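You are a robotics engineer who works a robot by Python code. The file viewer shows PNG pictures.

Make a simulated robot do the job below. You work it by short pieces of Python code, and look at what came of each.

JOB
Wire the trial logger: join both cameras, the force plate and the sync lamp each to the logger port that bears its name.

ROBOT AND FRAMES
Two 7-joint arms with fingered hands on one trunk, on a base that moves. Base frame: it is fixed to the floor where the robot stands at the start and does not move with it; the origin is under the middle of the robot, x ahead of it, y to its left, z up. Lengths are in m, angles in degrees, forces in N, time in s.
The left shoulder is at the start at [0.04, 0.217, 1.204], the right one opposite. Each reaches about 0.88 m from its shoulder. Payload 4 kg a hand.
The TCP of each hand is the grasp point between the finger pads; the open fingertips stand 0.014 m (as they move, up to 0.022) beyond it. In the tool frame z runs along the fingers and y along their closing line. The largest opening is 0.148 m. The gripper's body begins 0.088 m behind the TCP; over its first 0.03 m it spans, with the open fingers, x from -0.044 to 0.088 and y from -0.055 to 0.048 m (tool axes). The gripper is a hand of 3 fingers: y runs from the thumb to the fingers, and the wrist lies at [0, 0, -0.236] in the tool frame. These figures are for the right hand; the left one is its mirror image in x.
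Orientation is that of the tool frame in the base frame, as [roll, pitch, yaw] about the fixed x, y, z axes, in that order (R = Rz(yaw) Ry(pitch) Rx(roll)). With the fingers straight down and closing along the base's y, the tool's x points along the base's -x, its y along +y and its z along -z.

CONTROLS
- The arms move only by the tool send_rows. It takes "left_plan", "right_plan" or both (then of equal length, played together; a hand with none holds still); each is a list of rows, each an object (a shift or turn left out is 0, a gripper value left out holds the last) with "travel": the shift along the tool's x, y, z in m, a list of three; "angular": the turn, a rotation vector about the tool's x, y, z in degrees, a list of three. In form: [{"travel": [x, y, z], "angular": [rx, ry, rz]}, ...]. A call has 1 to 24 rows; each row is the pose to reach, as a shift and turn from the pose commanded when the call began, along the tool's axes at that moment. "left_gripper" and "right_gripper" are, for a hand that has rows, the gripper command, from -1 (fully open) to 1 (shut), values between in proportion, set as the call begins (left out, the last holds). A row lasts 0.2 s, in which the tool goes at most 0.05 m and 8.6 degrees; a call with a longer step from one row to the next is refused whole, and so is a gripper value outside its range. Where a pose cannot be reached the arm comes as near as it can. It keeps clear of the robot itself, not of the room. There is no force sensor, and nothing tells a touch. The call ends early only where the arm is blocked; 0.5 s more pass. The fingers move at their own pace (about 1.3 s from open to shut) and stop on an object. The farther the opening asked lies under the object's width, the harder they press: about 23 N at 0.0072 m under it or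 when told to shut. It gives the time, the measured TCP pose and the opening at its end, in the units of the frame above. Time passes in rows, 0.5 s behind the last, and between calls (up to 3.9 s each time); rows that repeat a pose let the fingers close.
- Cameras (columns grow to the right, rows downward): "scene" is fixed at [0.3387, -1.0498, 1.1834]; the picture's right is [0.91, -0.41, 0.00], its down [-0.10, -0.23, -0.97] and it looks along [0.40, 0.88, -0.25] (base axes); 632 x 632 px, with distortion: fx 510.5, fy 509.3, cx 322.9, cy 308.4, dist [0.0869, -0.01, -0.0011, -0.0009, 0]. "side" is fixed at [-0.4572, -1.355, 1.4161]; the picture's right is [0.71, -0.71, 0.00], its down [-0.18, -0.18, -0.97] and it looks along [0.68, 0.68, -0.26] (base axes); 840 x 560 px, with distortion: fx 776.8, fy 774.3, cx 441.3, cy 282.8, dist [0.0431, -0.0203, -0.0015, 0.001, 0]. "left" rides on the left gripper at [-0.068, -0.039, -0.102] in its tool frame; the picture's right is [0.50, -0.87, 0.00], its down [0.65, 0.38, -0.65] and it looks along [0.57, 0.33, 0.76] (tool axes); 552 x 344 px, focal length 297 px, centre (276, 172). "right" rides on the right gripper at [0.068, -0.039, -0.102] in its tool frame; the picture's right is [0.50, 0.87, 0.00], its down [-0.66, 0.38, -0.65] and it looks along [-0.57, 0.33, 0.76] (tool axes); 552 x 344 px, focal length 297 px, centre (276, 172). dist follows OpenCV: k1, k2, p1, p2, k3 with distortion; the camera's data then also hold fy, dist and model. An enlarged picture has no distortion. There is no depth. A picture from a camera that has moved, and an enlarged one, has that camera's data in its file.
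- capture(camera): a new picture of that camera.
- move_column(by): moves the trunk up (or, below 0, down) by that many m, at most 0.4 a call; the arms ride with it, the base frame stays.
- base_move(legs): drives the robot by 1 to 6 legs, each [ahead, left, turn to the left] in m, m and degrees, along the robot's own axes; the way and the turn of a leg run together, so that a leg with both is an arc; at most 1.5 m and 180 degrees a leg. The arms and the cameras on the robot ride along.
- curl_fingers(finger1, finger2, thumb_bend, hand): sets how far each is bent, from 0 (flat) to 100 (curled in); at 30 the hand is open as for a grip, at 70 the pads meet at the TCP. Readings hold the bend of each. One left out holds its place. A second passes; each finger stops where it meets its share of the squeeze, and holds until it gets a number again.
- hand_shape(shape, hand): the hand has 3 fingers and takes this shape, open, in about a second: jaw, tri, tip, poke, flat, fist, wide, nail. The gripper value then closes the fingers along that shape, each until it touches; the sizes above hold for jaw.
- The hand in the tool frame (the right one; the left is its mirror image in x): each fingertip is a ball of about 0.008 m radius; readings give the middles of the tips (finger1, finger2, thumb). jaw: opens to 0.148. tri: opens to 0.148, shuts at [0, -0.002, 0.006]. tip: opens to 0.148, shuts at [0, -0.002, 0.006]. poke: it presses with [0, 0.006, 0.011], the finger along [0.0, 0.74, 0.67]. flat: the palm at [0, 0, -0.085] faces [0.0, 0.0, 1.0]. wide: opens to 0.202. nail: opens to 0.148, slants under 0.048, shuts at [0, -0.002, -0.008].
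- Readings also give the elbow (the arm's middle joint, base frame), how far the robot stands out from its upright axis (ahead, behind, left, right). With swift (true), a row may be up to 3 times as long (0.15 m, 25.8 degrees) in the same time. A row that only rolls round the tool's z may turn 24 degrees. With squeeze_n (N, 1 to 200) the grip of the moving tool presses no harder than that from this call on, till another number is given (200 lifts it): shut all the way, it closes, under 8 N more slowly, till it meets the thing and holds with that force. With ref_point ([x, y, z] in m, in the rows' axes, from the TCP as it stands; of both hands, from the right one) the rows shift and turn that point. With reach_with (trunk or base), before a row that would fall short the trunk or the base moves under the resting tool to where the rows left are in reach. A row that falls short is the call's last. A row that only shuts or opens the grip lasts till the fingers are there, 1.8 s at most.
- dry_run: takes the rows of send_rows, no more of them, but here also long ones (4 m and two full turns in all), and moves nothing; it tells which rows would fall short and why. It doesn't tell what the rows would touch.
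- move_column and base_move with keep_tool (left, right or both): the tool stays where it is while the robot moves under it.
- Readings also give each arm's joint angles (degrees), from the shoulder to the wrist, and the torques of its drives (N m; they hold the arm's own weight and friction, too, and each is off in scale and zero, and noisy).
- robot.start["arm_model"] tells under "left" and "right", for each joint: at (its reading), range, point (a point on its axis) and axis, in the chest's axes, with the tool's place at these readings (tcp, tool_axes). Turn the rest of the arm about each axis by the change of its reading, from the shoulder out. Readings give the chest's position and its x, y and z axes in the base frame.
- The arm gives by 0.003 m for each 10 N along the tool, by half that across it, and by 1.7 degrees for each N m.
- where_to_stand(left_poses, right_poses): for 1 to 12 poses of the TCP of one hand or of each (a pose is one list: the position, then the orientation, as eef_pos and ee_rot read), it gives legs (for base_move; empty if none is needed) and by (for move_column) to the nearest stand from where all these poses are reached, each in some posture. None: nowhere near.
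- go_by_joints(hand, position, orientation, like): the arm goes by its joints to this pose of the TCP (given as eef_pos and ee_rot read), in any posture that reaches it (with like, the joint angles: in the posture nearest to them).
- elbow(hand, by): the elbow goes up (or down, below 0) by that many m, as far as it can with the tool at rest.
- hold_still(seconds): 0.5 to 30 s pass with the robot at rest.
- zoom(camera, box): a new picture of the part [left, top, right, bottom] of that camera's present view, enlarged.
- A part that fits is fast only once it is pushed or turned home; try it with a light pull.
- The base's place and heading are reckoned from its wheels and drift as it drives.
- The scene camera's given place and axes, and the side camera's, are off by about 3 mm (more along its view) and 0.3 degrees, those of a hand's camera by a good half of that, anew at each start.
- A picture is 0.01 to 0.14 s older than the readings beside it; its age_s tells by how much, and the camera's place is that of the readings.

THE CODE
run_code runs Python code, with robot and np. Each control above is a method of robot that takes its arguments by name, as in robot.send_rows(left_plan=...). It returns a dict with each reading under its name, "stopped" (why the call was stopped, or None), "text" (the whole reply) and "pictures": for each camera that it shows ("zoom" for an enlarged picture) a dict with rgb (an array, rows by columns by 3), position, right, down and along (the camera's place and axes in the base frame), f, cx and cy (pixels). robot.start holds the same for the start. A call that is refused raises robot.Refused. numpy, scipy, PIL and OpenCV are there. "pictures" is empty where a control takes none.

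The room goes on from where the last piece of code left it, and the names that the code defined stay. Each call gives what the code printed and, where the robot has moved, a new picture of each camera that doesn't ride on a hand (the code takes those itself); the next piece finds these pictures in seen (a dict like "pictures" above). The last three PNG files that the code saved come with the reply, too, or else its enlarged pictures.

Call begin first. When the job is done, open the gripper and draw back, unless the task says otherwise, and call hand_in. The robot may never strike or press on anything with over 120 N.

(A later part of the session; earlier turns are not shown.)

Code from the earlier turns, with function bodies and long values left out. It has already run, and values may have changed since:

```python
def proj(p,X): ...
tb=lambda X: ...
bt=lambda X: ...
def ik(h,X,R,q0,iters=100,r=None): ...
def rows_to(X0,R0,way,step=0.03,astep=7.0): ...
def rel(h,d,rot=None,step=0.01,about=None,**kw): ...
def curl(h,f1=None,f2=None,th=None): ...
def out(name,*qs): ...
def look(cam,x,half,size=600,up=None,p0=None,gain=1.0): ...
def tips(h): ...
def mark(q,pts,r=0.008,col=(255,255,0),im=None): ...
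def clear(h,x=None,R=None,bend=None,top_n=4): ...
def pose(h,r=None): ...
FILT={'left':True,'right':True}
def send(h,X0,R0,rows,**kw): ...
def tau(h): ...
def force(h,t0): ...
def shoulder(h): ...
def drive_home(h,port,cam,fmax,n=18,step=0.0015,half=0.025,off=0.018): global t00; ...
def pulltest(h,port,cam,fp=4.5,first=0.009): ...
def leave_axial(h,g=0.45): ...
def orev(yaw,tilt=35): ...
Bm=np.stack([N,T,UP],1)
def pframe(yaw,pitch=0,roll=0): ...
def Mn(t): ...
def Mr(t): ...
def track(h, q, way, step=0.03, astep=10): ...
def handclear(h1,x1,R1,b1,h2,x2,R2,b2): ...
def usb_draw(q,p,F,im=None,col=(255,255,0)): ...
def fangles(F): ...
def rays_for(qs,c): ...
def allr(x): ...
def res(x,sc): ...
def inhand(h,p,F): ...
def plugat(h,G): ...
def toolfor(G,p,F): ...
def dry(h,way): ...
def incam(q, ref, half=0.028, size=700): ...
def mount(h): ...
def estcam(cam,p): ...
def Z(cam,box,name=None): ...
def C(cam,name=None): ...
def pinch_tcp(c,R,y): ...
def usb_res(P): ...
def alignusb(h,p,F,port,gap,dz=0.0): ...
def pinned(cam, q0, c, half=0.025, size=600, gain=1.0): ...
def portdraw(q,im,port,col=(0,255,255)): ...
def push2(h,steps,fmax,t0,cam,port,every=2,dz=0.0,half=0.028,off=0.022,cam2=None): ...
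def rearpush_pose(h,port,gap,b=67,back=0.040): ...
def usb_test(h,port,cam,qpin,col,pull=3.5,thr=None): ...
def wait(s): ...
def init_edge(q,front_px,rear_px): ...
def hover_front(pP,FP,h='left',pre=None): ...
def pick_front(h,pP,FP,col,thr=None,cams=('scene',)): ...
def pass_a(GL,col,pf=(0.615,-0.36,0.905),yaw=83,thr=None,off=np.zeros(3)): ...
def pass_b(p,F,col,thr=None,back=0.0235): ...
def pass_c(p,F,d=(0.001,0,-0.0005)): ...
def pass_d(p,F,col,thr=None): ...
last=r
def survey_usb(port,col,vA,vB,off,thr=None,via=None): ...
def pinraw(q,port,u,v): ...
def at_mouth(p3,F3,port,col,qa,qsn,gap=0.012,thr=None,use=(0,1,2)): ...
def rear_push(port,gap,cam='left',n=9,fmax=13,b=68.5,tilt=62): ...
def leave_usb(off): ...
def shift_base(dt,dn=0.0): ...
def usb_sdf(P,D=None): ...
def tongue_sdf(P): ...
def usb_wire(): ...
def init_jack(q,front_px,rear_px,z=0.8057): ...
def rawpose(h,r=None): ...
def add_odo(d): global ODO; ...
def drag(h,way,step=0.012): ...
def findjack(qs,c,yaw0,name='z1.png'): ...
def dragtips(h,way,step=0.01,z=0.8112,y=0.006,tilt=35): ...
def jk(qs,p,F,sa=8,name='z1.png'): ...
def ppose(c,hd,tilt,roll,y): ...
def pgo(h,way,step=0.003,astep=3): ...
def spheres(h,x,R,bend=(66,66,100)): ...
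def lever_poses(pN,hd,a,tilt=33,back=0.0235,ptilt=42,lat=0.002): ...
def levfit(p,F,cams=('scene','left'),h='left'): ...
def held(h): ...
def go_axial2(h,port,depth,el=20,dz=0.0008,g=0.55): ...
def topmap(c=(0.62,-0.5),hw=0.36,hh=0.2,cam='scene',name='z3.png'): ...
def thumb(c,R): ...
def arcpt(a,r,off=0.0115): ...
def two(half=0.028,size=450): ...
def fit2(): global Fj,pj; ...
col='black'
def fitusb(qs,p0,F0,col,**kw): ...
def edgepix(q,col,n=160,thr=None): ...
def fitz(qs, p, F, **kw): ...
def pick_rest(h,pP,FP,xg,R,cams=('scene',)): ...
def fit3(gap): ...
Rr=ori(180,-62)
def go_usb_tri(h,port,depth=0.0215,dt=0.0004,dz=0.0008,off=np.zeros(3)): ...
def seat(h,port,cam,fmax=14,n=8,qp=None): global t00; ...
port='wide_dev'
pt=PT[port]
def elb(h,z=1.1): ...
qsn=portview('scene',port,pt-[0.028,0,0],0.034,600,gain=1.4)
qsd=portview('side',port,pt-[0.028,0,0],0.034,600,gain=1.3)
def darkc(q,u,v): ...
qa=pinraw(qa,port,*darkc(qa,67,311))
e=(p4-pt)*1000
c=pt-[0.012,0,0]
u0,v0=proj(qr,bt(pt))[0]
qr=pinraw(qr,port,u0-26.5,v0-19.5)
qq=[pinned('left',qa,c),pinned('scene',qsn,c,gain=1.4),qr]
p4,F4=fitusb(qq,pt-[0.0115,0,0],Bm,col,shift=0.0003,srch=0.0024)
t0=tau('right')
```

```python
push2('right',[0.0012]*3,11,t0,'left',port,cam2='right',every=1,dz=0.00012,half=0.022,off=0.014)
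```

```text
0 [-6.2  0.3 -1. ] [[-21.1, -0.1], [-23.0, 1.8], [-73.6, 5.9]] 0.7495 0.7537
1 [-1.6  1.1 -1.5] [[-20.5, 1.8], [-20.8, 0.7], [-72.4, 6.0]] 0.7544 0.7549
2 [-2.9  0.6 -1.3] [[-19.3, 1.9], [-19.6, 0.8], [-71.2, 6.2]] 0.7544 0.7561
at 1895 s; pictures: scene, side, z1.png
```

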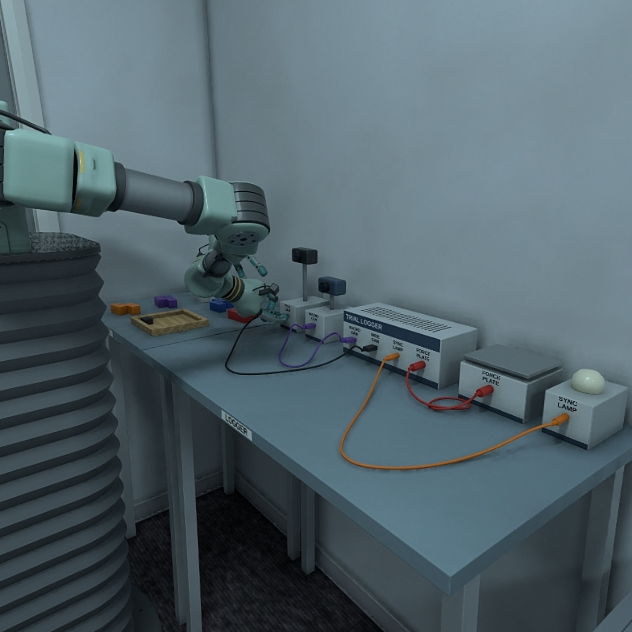

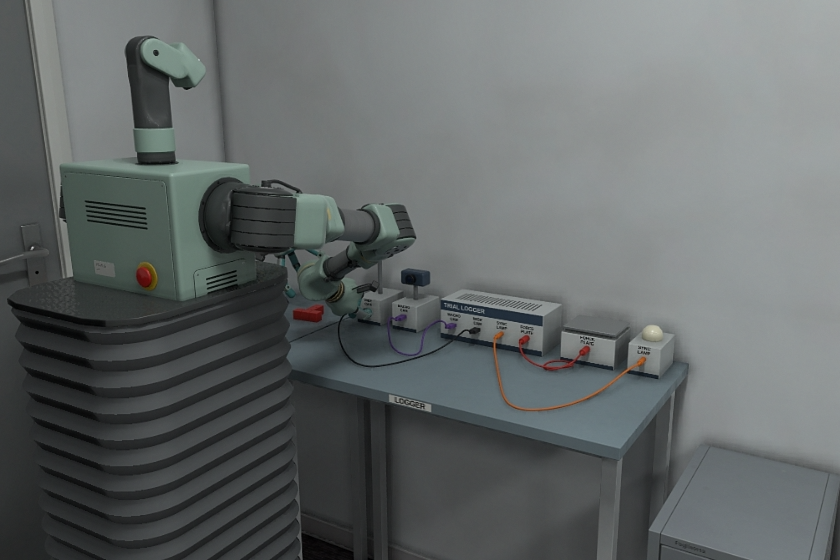

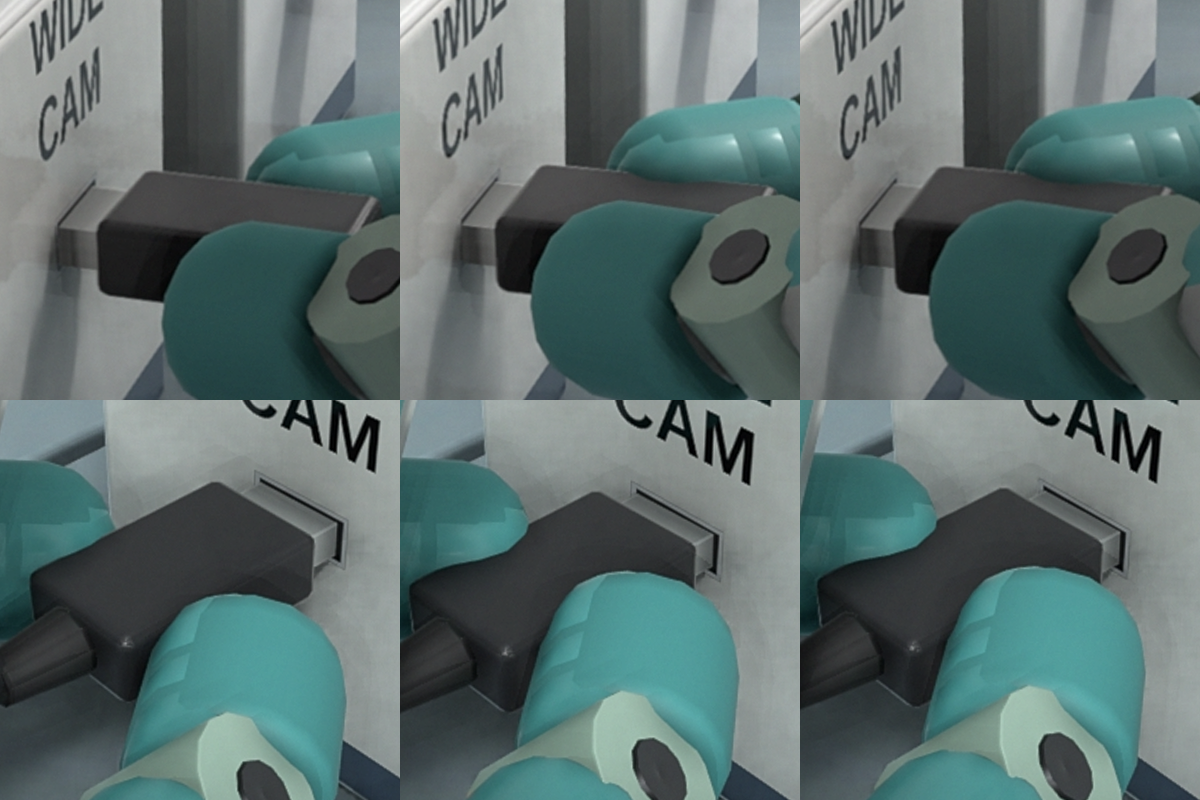

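```python
rel('right',[-0.0015,0,0]); print(force('right',t0)); curl('right',61.5,61.5); wait(0.4); rel('right',[-0.008,0,0],step=0.003)
p5,F5=fit3(0.004)
gap=float(pt[0]-p5[0]); HO=np.array([0,0.0029,0.0]); xr=pinch_tcp(pt+HO-[gap+0.0388,0,-0.0012],Rr,0.0053)
X0,R0=pose('right'); send('right',X0,R0,rows_to(X0,R0,[(bt(xr),Rr)],0.004,3)); print(tb(rawpose('right')[0])-xr)
c=pt-[0.04,-0.003,0.002]
out('z2.png',look('left',c,0.05,600,gain=1.4),look('scene',c,0.05,600,gain=1.5),look('right',c,0.04,600,gain=1.4))
```

```text
[-2.   1.1 -1.9]
face [ 0.7758 -0.0708  0.8404] ypr [-1.5, -1.1, -1.3] inl [140, 147, 236] shifts [-0.  -0.2 -0.1  0.1  1.3  1.6]
gap [ 4.5 -0.8 -0.1]
[-0.0014  0.0018 -0.0007]
at 1905 s; pictures: scene, side, z1.png, z2.png
```

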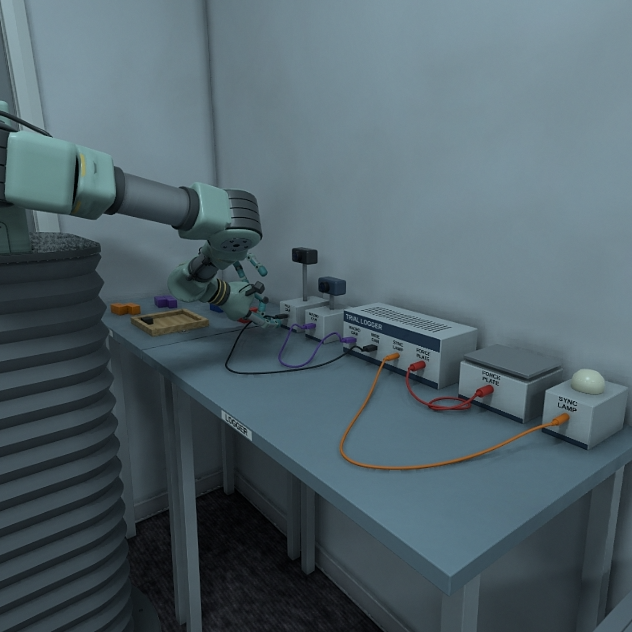

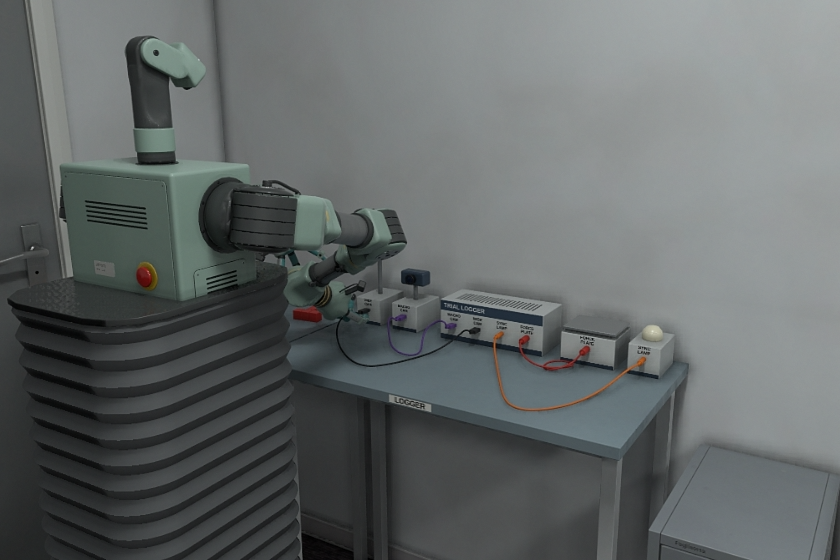

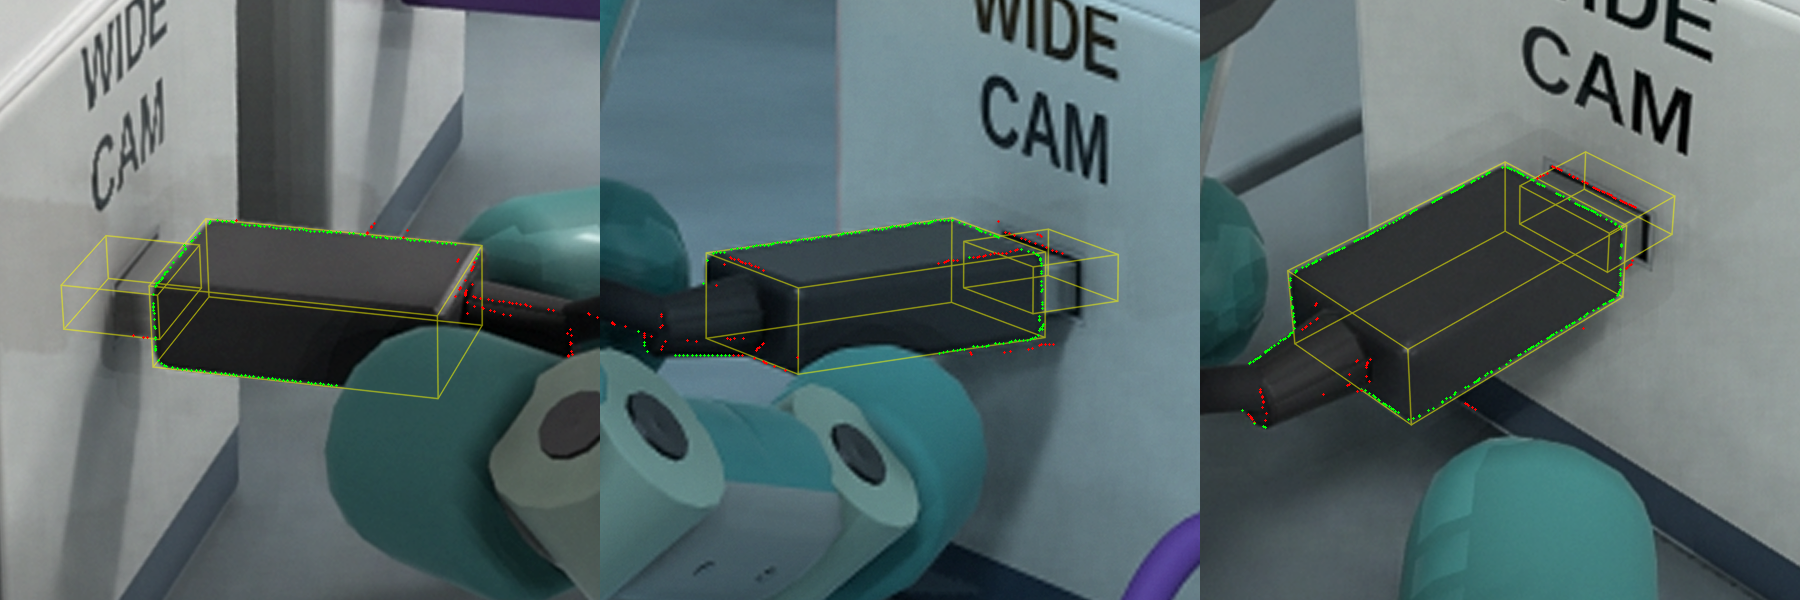

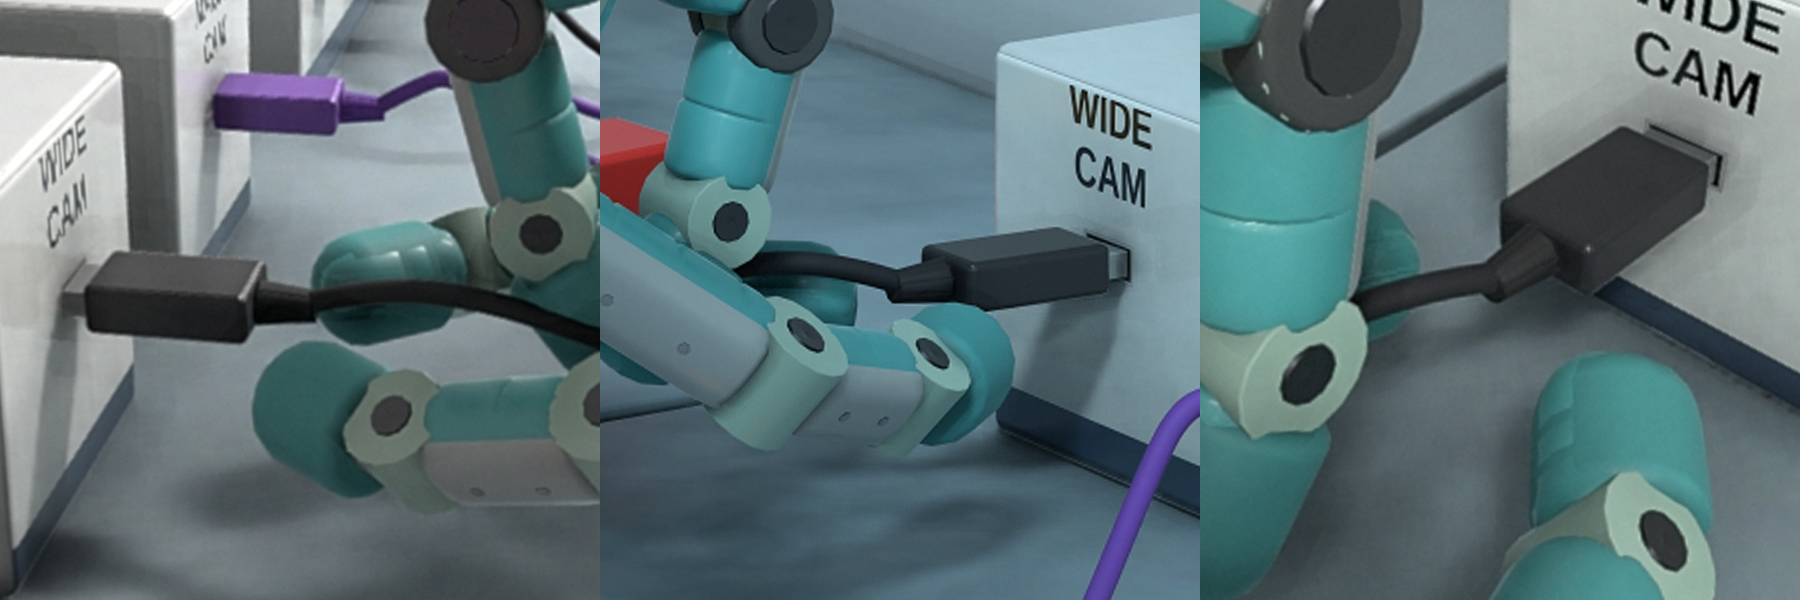

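```python
curl('right',68.6,68.6); wait(0.6); print(((tips('right')-pt-HO)*1000).round(1).tolist(),tb(rawpose('right')[0])-xr)
def tipcheck(gap):
    c=pt-[0.03,0,0]; qq=[pinned('left',qa,c,0.03,gain=1.4),pinned('scene',qsn,c,0.03,gain=1.4),look('right',c+HO,0.03,600,gain=1.3)]
    mk=np.array([pt+[-gap-0.0385,0.010,0],pt+[-gap-0.0385,-0.010,0]])
    out('z1.png',mark(qq[0],mk,0.008),mark(qq[1],mk,0.008),mark(qq[2],mk+HO,0.008)); print(proj(qq[0],bt(mk)).round())
tipcheck(gap)
```

```text
[[-42.5, -10.0, 0.5], [-43.2, 10.3, 0.3], [-92.6, 0.0, 1.5]] [-0.0015  0.0018 -0.0007]
[[408. 353.]
 [445. 273.]]
at 1911 s; pictures: scene, side, z1.png
```

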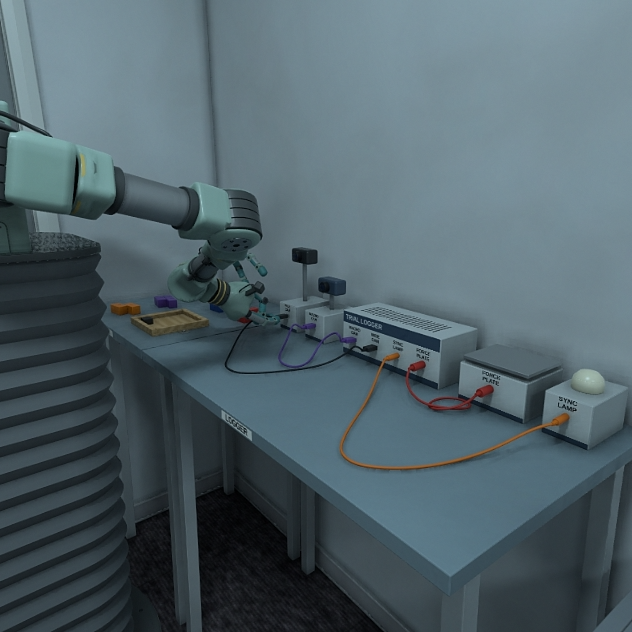

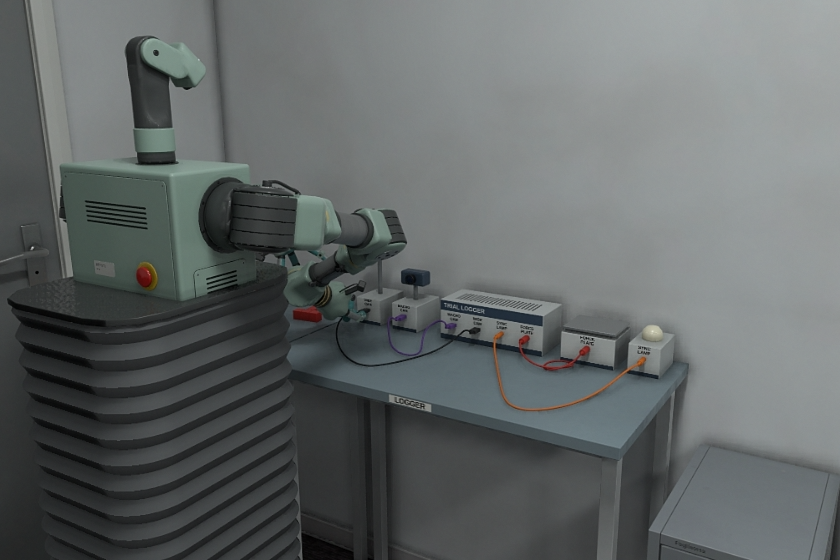

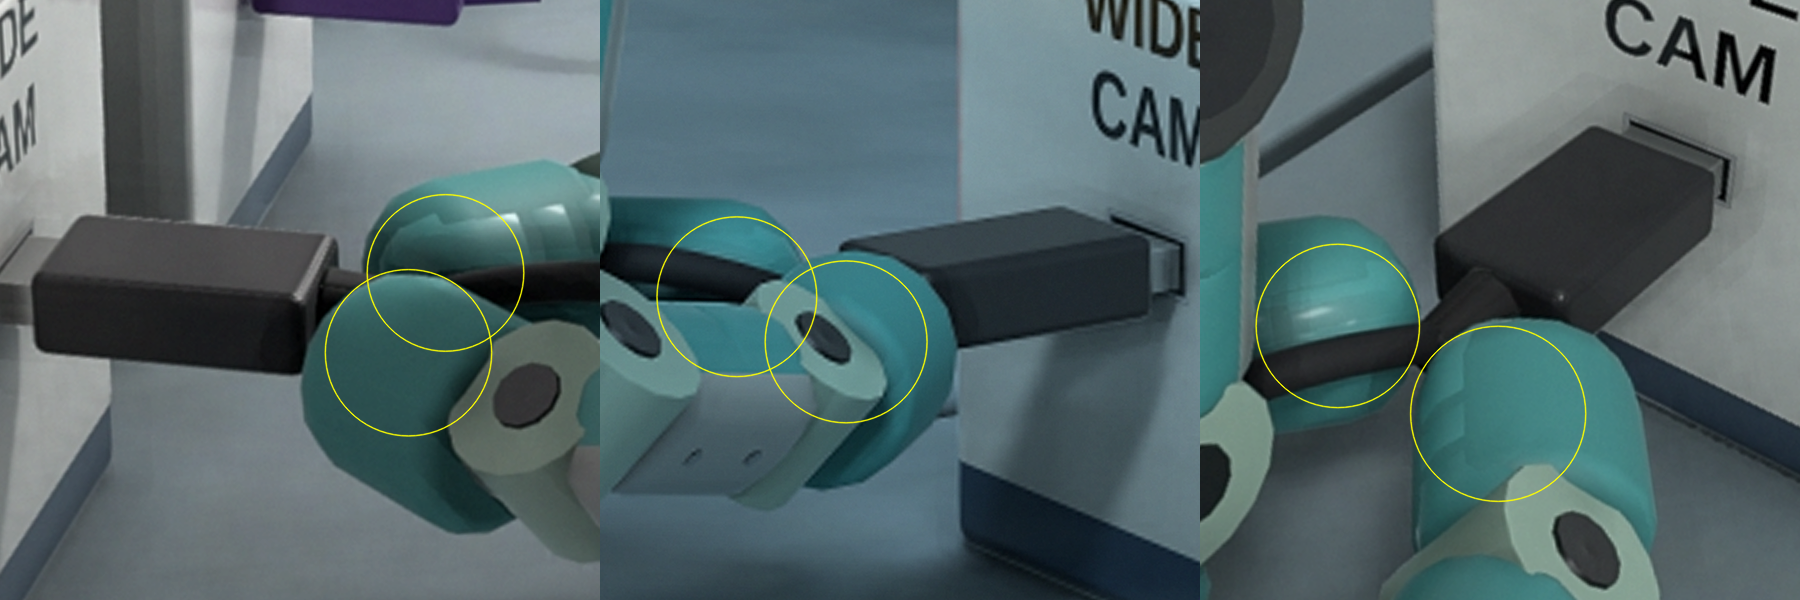

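```python
rel('right',[0.0008,-0.0003,0.0009]); t0=tau('right')
def rp(n,d=(0.0014,0,0),fmax=13):
    ims=[]
    for i in range(n):
        rel('right',list(d)); F=force('right',t0); print(i,F,tb(rawpose('right')[0]).round(4),tb(pose('right')[0]).round(4),last['right_fingertips'][:2])
        ims.append(np.vstack([look(cm,pt-[0.018,0,0],0.025,400,gain=1.4)['rgb'] for cm in('left','right')]))
        if F[0]<-fmax: break
    out('z1.png',*ims[-4:])
rp(5)
```

```text
0 [-0.1 -0.3 -0. ] [ 0.7368 -0.0673  0.8488] [ 0.7364 -0.069   0.8499] [[0.0108, 0.0054, 0.0053], [-0.011, 0.0054, 0.0059]]
1 [ 1.   0.2 -0.1] [ 0.7366 -0.0669  0.85  ] [ 0.7378 -0.069   0.8499] [[0.0091, 0.006, 0.0058], [-0.011, 0.0054, 0.0059]]
2 [-3.3 -1.2  0. ] [ 0.7382 -0.0681  0.8501] [ 0.7392 -0.069   0.8499] [[0.0108, 0.0063, 0.0068], [-0.0102, 0.0057, 0.0052]]
3 [-1.6 -0.4 -1.1] [ 0.7383 -0.0677  0.8495] [ 0.7406 -0.069   0.8499] [[0.0112, 0.0069, 0.0057], [-0.0108, 0.0065, 0.0041]]
4 [-5.  -0.9 -0.4] [ 0.738  -0.0676  0.8493] [ 0.742  -0.069   0.8499] [[0.0111, 0.0064, 0.0071], [-0.0108, 0.0065, 0.0041]]
at 1915 s; pictures: scene, side, z1.png
```

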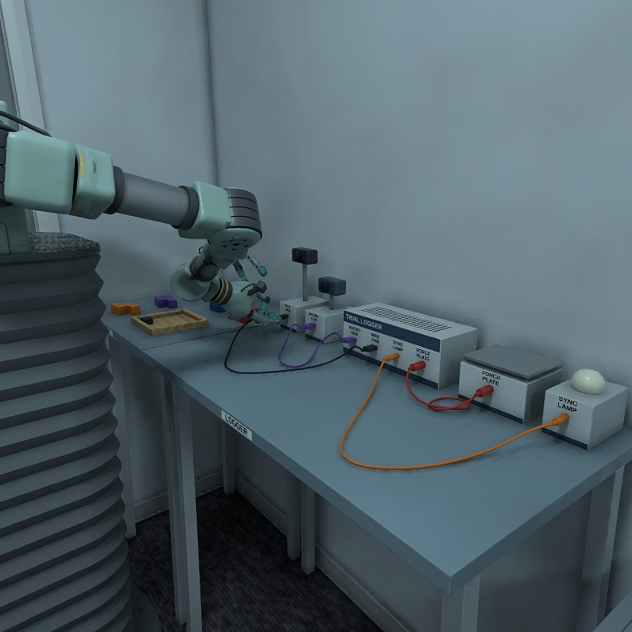

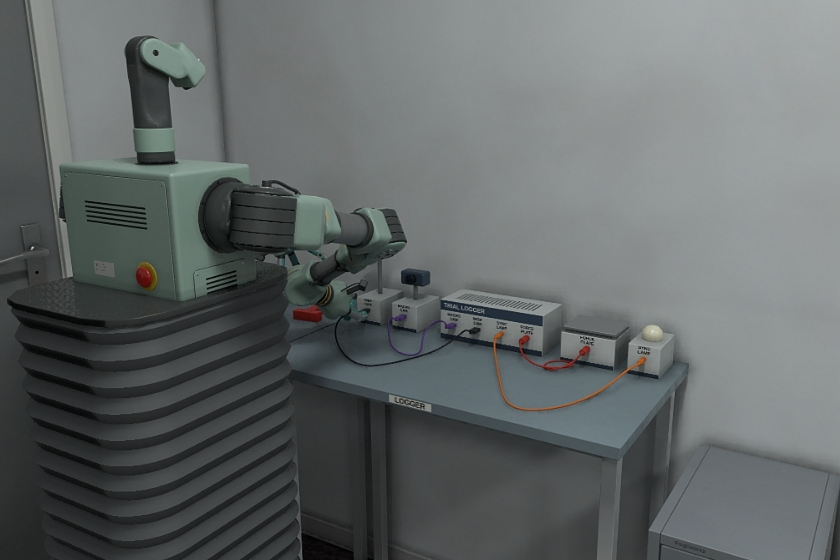

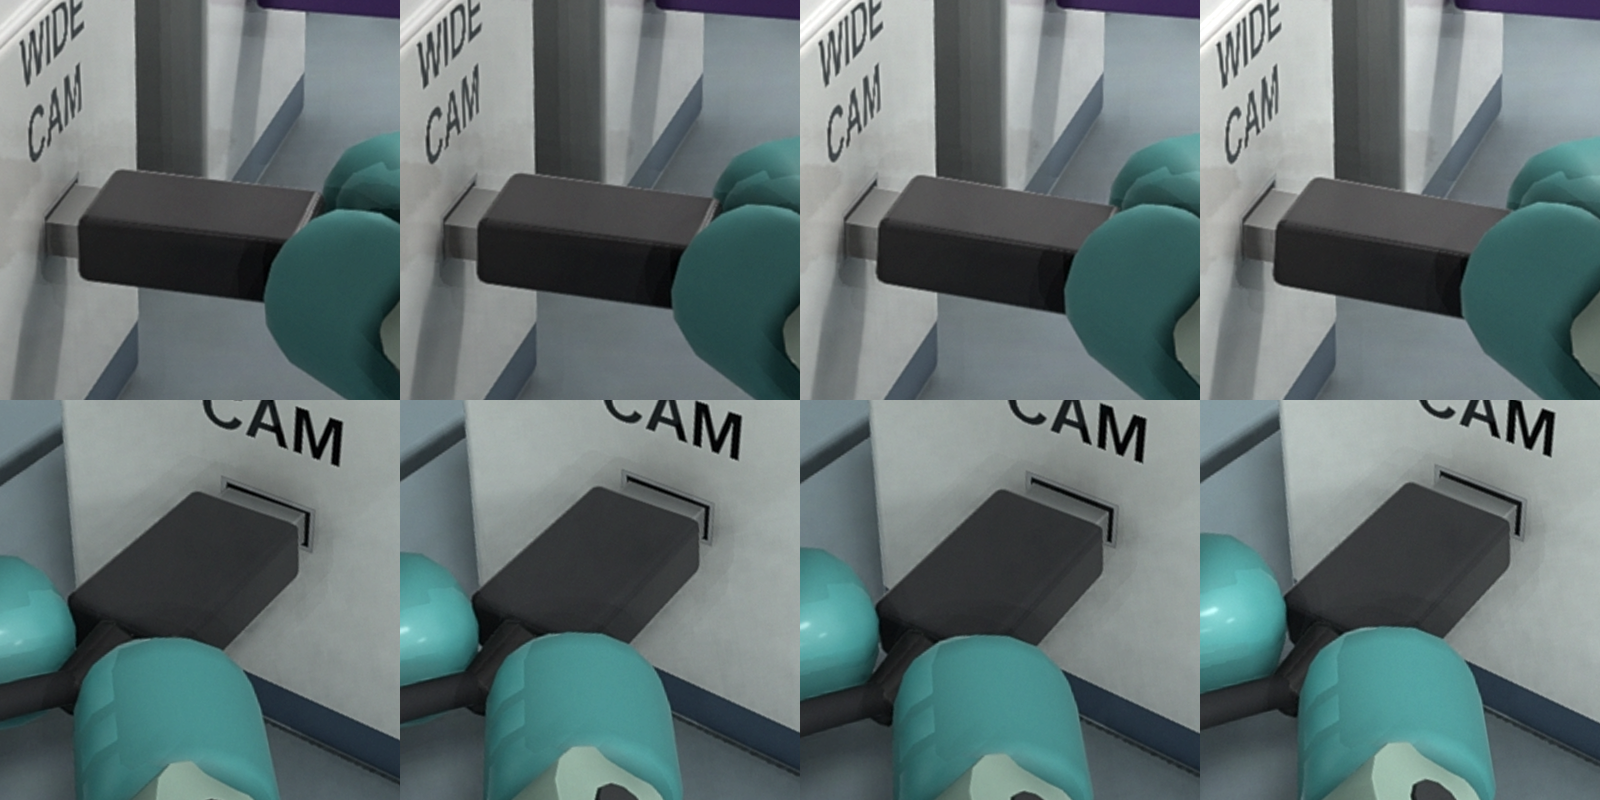

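```python
rel('right',[-0.0052,0,0],step=0.003); rel('right',[0,-0.0003,-0.0007]); t0=tau('right'); rp(6)
```

```text
0 [-4.5 -1.3  0. ] [ 0.7362 -0.0675  0.8497] [ 0.7382 -0.0693  0.8492] [[0.0091, 0.0059, 0.0053], [-0.0109, 0.005, 0.0061]]
1 [-0.4 -0.2 -0. ] [ 0.7388 -0.0688  0.8493] [ 0.7396 -0.0693  0.8492] [[0.0103, 0.0061, 0.0058], [-0.01, 0.0062, 0.0065]]
2 [-0.7 -0.9  0.6] [ 0.739  -0.0684  0.8485] [ 0.741  -0.0693  0.8492] [[0.0103, 0.0061, 0.0058], [-0.01, 0.0062, 0.0065]]
3 [-2.6 -1.6  1.9] [ 0.7411 -0.0679  0.849 ] [ 0.7424 -0.0693  0.8492] [[0.0103, 0.0061, 0.0058], [-0.01, 0.0062, 0.0065]]
4 [-0.6 -0.4  0.5] [ 0.7431 -0.0674  0.8498] [ 0.7438 -0.0693  0.8492] [[0.0103, 0.0061, 0.0058], [-0.01, 0.0062, 0.0065]]
5 [-0.7 -1.   0.5] [ 0.7439 -0.0675  0.8488] [ 0.7452 -0.0693  0.8492] [[0.0103, 0.0061, 0.0058], [-0.01, 0.0062, 0.0065]]
at 1923 s; pictures: scene, side, z1.png
```

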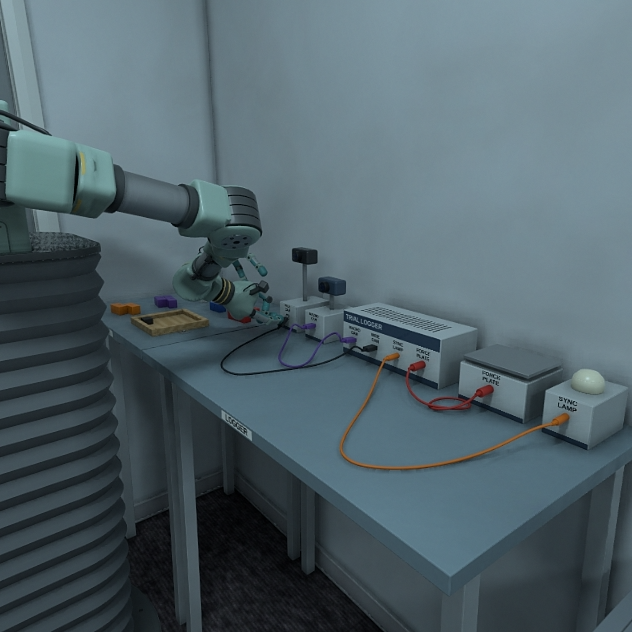

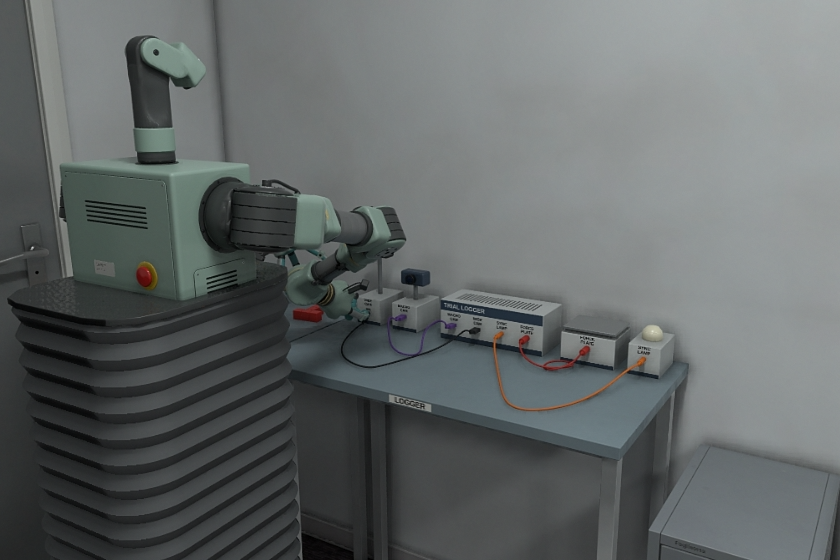

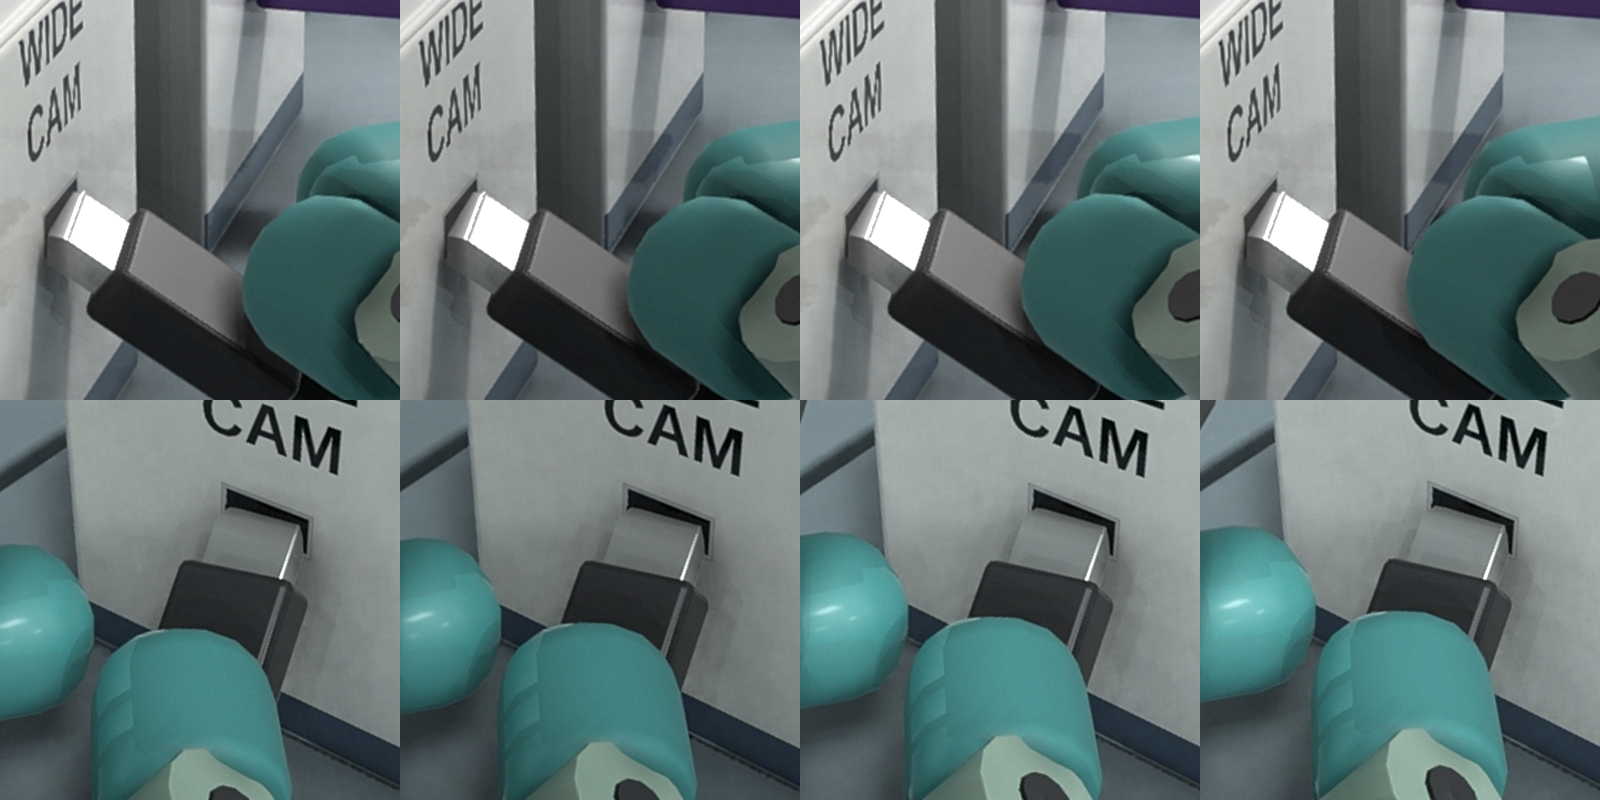

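```python
c=pt-[0.028,0,0.016]
qq=[pinned('left',qa,c,0.04,gain=1.4),pinned('scene',qsn,c,0.04,gain=1.5),pinned('side',qsd,c,0.04,gain=1.4)]
out('z2.png',*qq)
p0=pt+[-0.0085,-0.0015,-0.005]; F0=pframe(12,30,0)
p6,F6=fitusb(qq,p0,F0,col,shift=0.0003,sa=15,srch=0.003); print((p6-pt)*1000)
out('z3.png',look('left',c-[0.03,0,0],0.08,600,gain=1.4),look('scene',c-[0.03,0,0],0.08,600,gain=1.5),look('right',c,0.05,600,gain=1.4))
```

```text
face [ 0.7738 -0.073   0.8347] ypr [11.5, 35.9, -11.7] inl [177, 166, 101] shifts [-0.1 -0.4 -0.2  0.1  0.   0.2]
[-6.4275 -1.4333 -5.6139]
at 1923 s; pictures: z2.png, z1.png, z3.png
```

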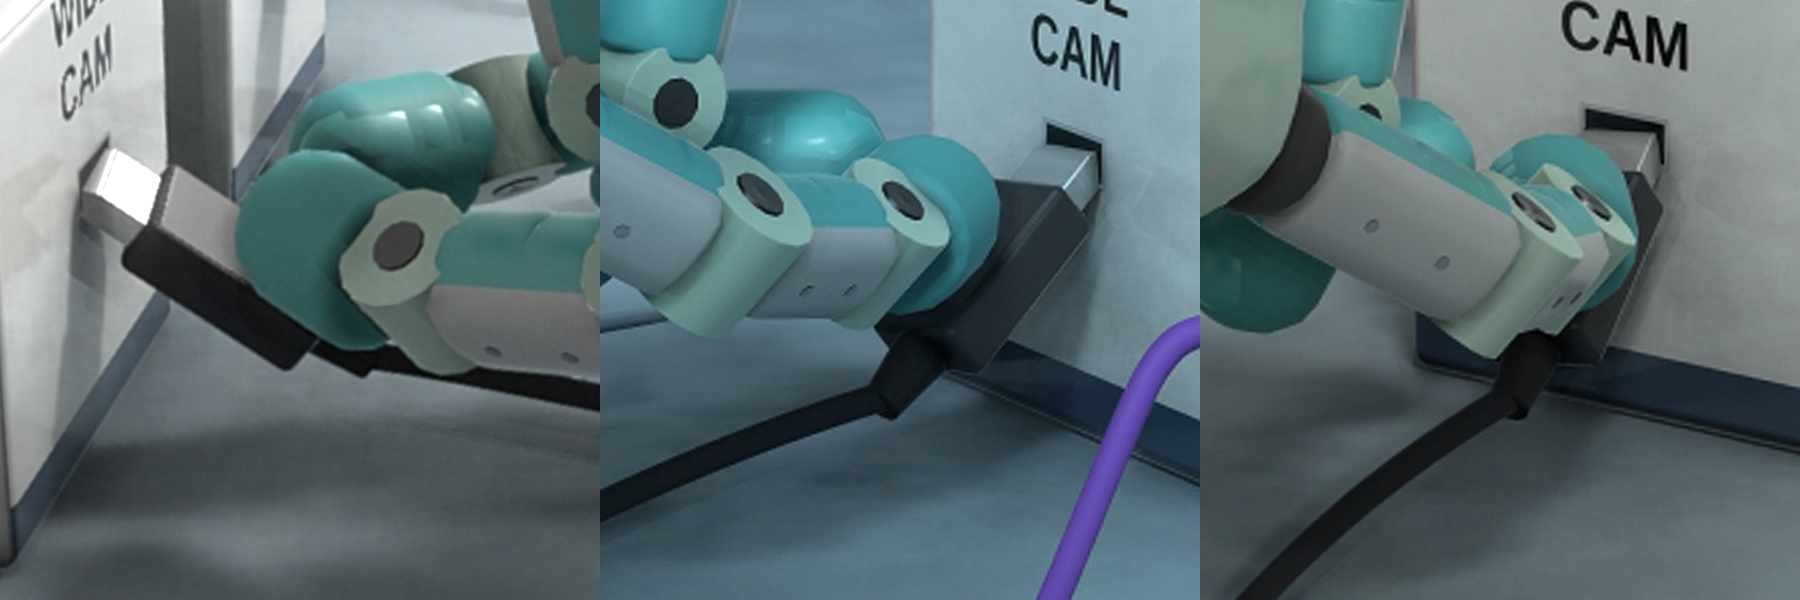

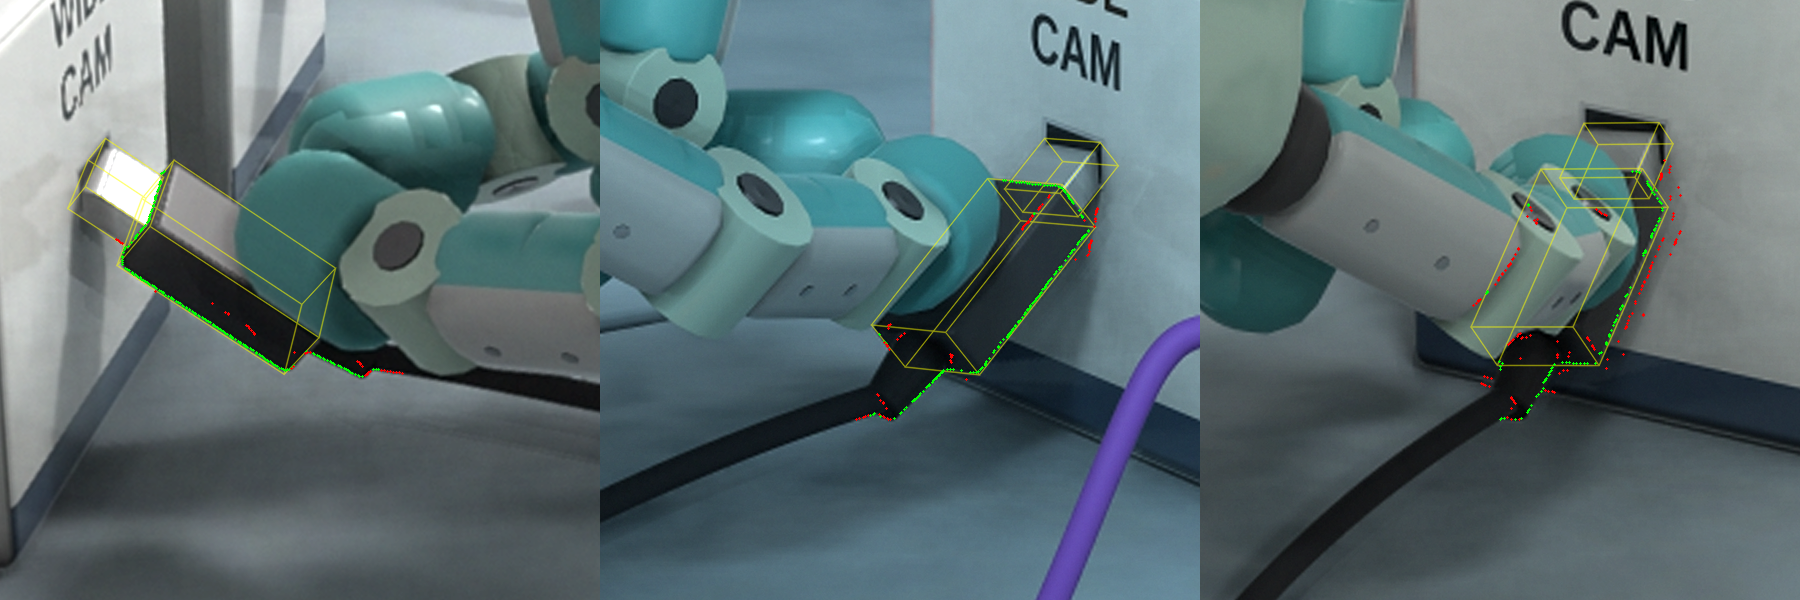

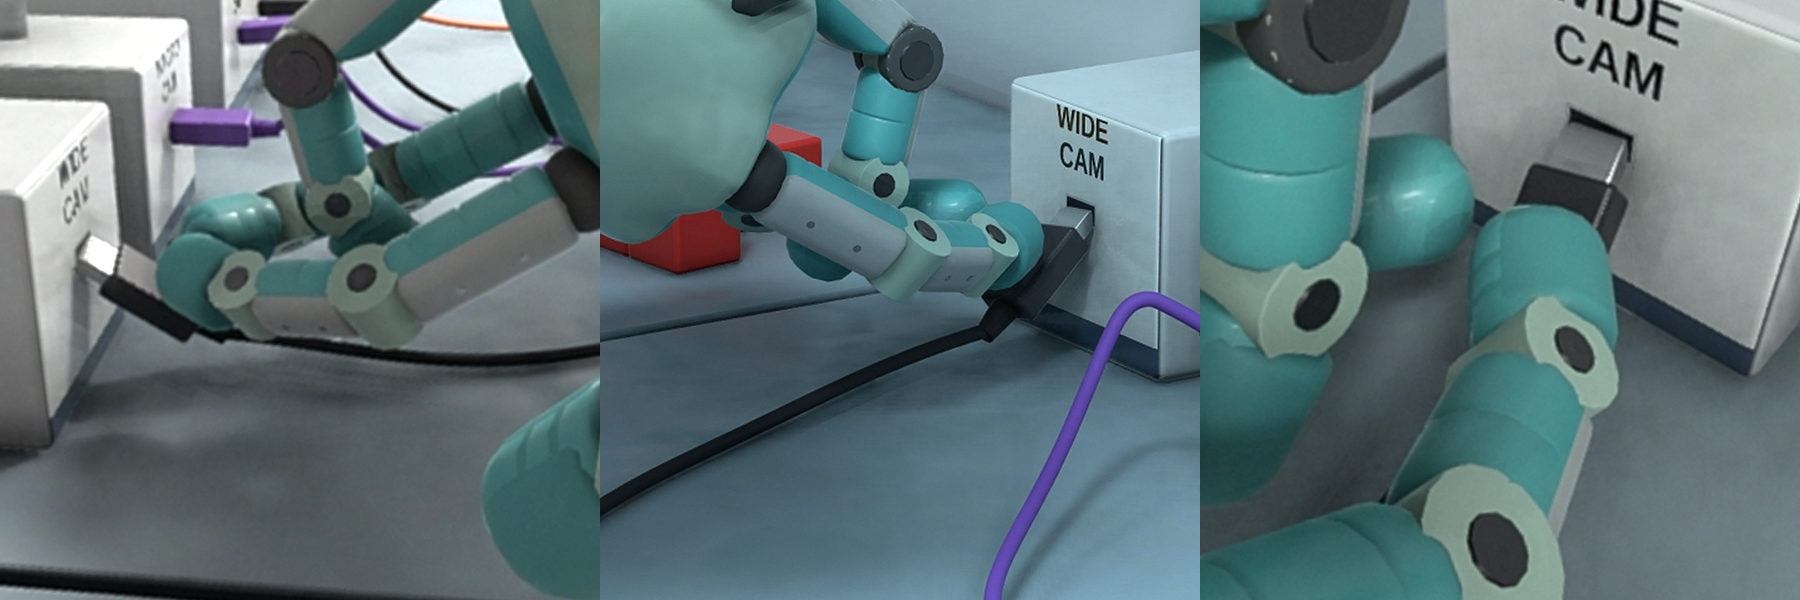

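```python
a6=tb(F6[:,0]); print(a6,tb(F6[:,1]),tb(F6[:,2]))
for T_ in (30,26,22,18):
  for rl in (-11.7,-6):
    Fg=pframe(11.5,35.9,rl); Rg=Fg@Mr(T_); xg=pinch_tcp(p6+HO-a6*0.0205,Rg,0.0092)
    Re=Bm@Mr(T_); xe=pinch_tcp(pt+HO-[0.0045+0.0185,0,0],Re,0.006)
    print(T_,rl,'grasp',clear('right',xg,Rg,[60,60,100],3),ik('right',bt(xg),Rg,last['right_joint angles'])[1],'| end',clear('right',xe,Re,[65,65,100],3),ik('right',bt(xe),Re,last['right_joint angles']),handclear('right',xe,Re,[65,65,100],'left',tb(pose('left')[0]),pose('left')[1],last['left_bend']))
```

```text
[0.7936 0.1621 0.5864] [-0.0795  0.9832 -0.1642] [-0.6032  0.0837  0.7932]
30 -11.7 grasp [(('f21', 'table'), np.float64(4.5)), (('f20', 'table'), np.float64(5.1)), (('f22', 'table'), np.float64(7.6))] True | end [(('th2', 'wide'), np.float64(15.5)), (('f10', 'wide'), np.float64(16.5)), (('f20', 'wide'), np.float64(16.5))] (array([  87.674 ,   -1.0095, -116.8847,   65.2664,   84.2653,  -65.6966,
        -79.6617]), True) (np.float64(0.0624), 'body', 'f20')
30 -6 grasp [(('f21', 'table'), np.float64(7.3)), (('f20', 'table'), np.float64(7.5)), (('f22', 'table'), np.float64(11.2))] True | end [(('th2', 'wide'), np.float64(15.5)), (('f10', 'wide'), np.float64(16.5)), (('f20', 'wide'), np.float64(16.5))] (array([  87.674 ,   -1.0095, -116.8847,   65.2664,   84.2653,  -65.6966,
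        -79.6617]), True) (np.float64(0.0624), 'body', 'f20')
26 -11.7 grasp [(('f21', 'table'), np.float64(5.8)), (('f20', 'table'), np.float64(5.9)), (('f22', 'table'), np.float64(10.7))] True | end [(('th2', 'wide'), np.float64(12.7)), (('th1', 'wide'), np.float64(16.3)), (('f10', 'wide'), np.float64(16.5))] (array([  87.3255,   -1.8591, -115.4667,   60.6075,   91.3057,  -66.558 ,
        -86.761 ]), True) (np.float64(0.0586), 'body', 'f20')
26 -6 grasp [(('f20', 'table'), np.float64(8.0)), (('f21', 'table'), np.float64(8.5)), (('f10', 'table'), np.float64(11.9))] True | end [(('th2', 'wide'), np.float64(12.7)), (('th1', 'wide'), np.float64(16.3)), (('f10', 'wide'), np.float64(16.5))] (array([  87.3255,   -1.8591, -115.4667,   60.6075,   91.3057,  -66.558 ,
        -86.761 ]), True) (np.float64(0.0586), 'body', 'f20')
22 -11.7 grasp [(('f20', 'table'), np.float64(6.4)), (('f21', 'table'), np.float64(7.0)), (('f22', 'table'), np.float64(13.7))] True | end [(('th2', 'wide'), np.float64(10.1)), (('th1', 'wide'), np.float64(13.6)), (('th2', 'widecam'), np.float64(15.5))] (array([  86.7997,   -3.0874, -114.1465,   55.1555,   98.4084,  -68.3035,
        -93.6785]), True) (np.float64(0.0552), 'body', 'f20')
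22 -6 grasp [(('f20', 'table'), np.float64(8.2)), (('f21', 'table'), np.float64(9.7)), (('f10', 'table'), np.float64(12.0))] True | end [(('th2', 'wide'), np.float64(10.1)), (('th1', 'wide'), np.float64(13.6)), (('th2', 'widecam'), np.float64(15.5))] (array([  86.7997,   -3.0874, -114.1465,   55.1555,   98.4084,  -68.3035,
        -93.6785]), True) (np.float64(0.0552), 'body', 'f20')
18 -11.7 grasp [(('f20', 'table'), np.float64(6.5)), (('f21', 'table'), np.float64(8.2)), (('f10', 'table'), np.float64(14.0))] True | end [(('th2', 'wide'), np.float64(7.5)), (('th1', 'wide'), np.float64(10.8)), (('cam', 'macrocam'), np.float64(11.1))] (array([  85.7745,   -4.7866, -112.2065,   48.4215,  105.061 ,  -71.4339,
       -100.4702]), True) (np.float64(0.0512), 'palm', 'f20')
18 -6 grasp [(('f20', 'table'), np.float64(8.3)), (('f21', 'table'), np.float64(11.0)), (('f10', 'table'), np.float64(12.2))] True | end [(('th2', 'wide'), np.float64(7.5)), (('th1', 'wide'), np.float64(10.8)), (('cam', 'macrocam'), np.float64(11.1))] (array([  85.7745,   -4.7866, -112.2065,   48.4215,  105.061 ,  -71.4339,
       -100.4702]), True) (np.float64(0.0512), 'palm', 'f20')
at 1923 s; pictures: none, as the robot has not moved
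```

```python
rel('right',[-0.004,0,0.012],step=0.004); rel('right',[-0.008,0,0.014],step=0.006); curl('right',59.5,59.5); FILT['right']=True
c=pt-[0.028,0,0.016]
qq=[pinned('left',qa,c,0.04,gain=1.4),pinned('scene',qsn,c,0.04,gain=1.5),pinned('side',qsd,c,0.04,gain=1.4)]
p6,F6=fitusb(qq,p6,F6,col,shift=0.0003,sa=8,srch=0.003); print((p6-pt)*1000)
a6=tb(F6[:,0]); Fg=pframe(fangles(F6)[0],fangles(F6)[1],fangles(F6)[2]+2); Rg=Fg@Mr(26); xg=pinch_tcp(p6+HO-a6*0.0205,Rg,0.0092)
th=xg-HO+tb(Rg@np.array([0,0.028,-0.039])); print('thumb tip at grasp',th)
c=pt-[0.06,0,0.02]; qw=[pinned('left',qa,c,0.06,gain=1.4),pinned('scene',qsn,c,0.06,gain=1.5),pinned('side',qsd,c,0.06,gain=1.4)]
out('z2.png',*[mark(q,[th],0.0105) for q in qw])
```

```text
face [ 0.7737 -0.0725  0.8349] ypr [12.3, 35.9, -9.2] inl [210, 233, 145] shifts [-0.  -0.4 -0.2  0.  -0.2  0.1]
[-6.5478 -0.9625 -5.4562]
thumb tip at grasp [ 0.7093 -0.0824  0.8272]
at 1928 s; pictures: scene, side, z1.png, z2.png
```

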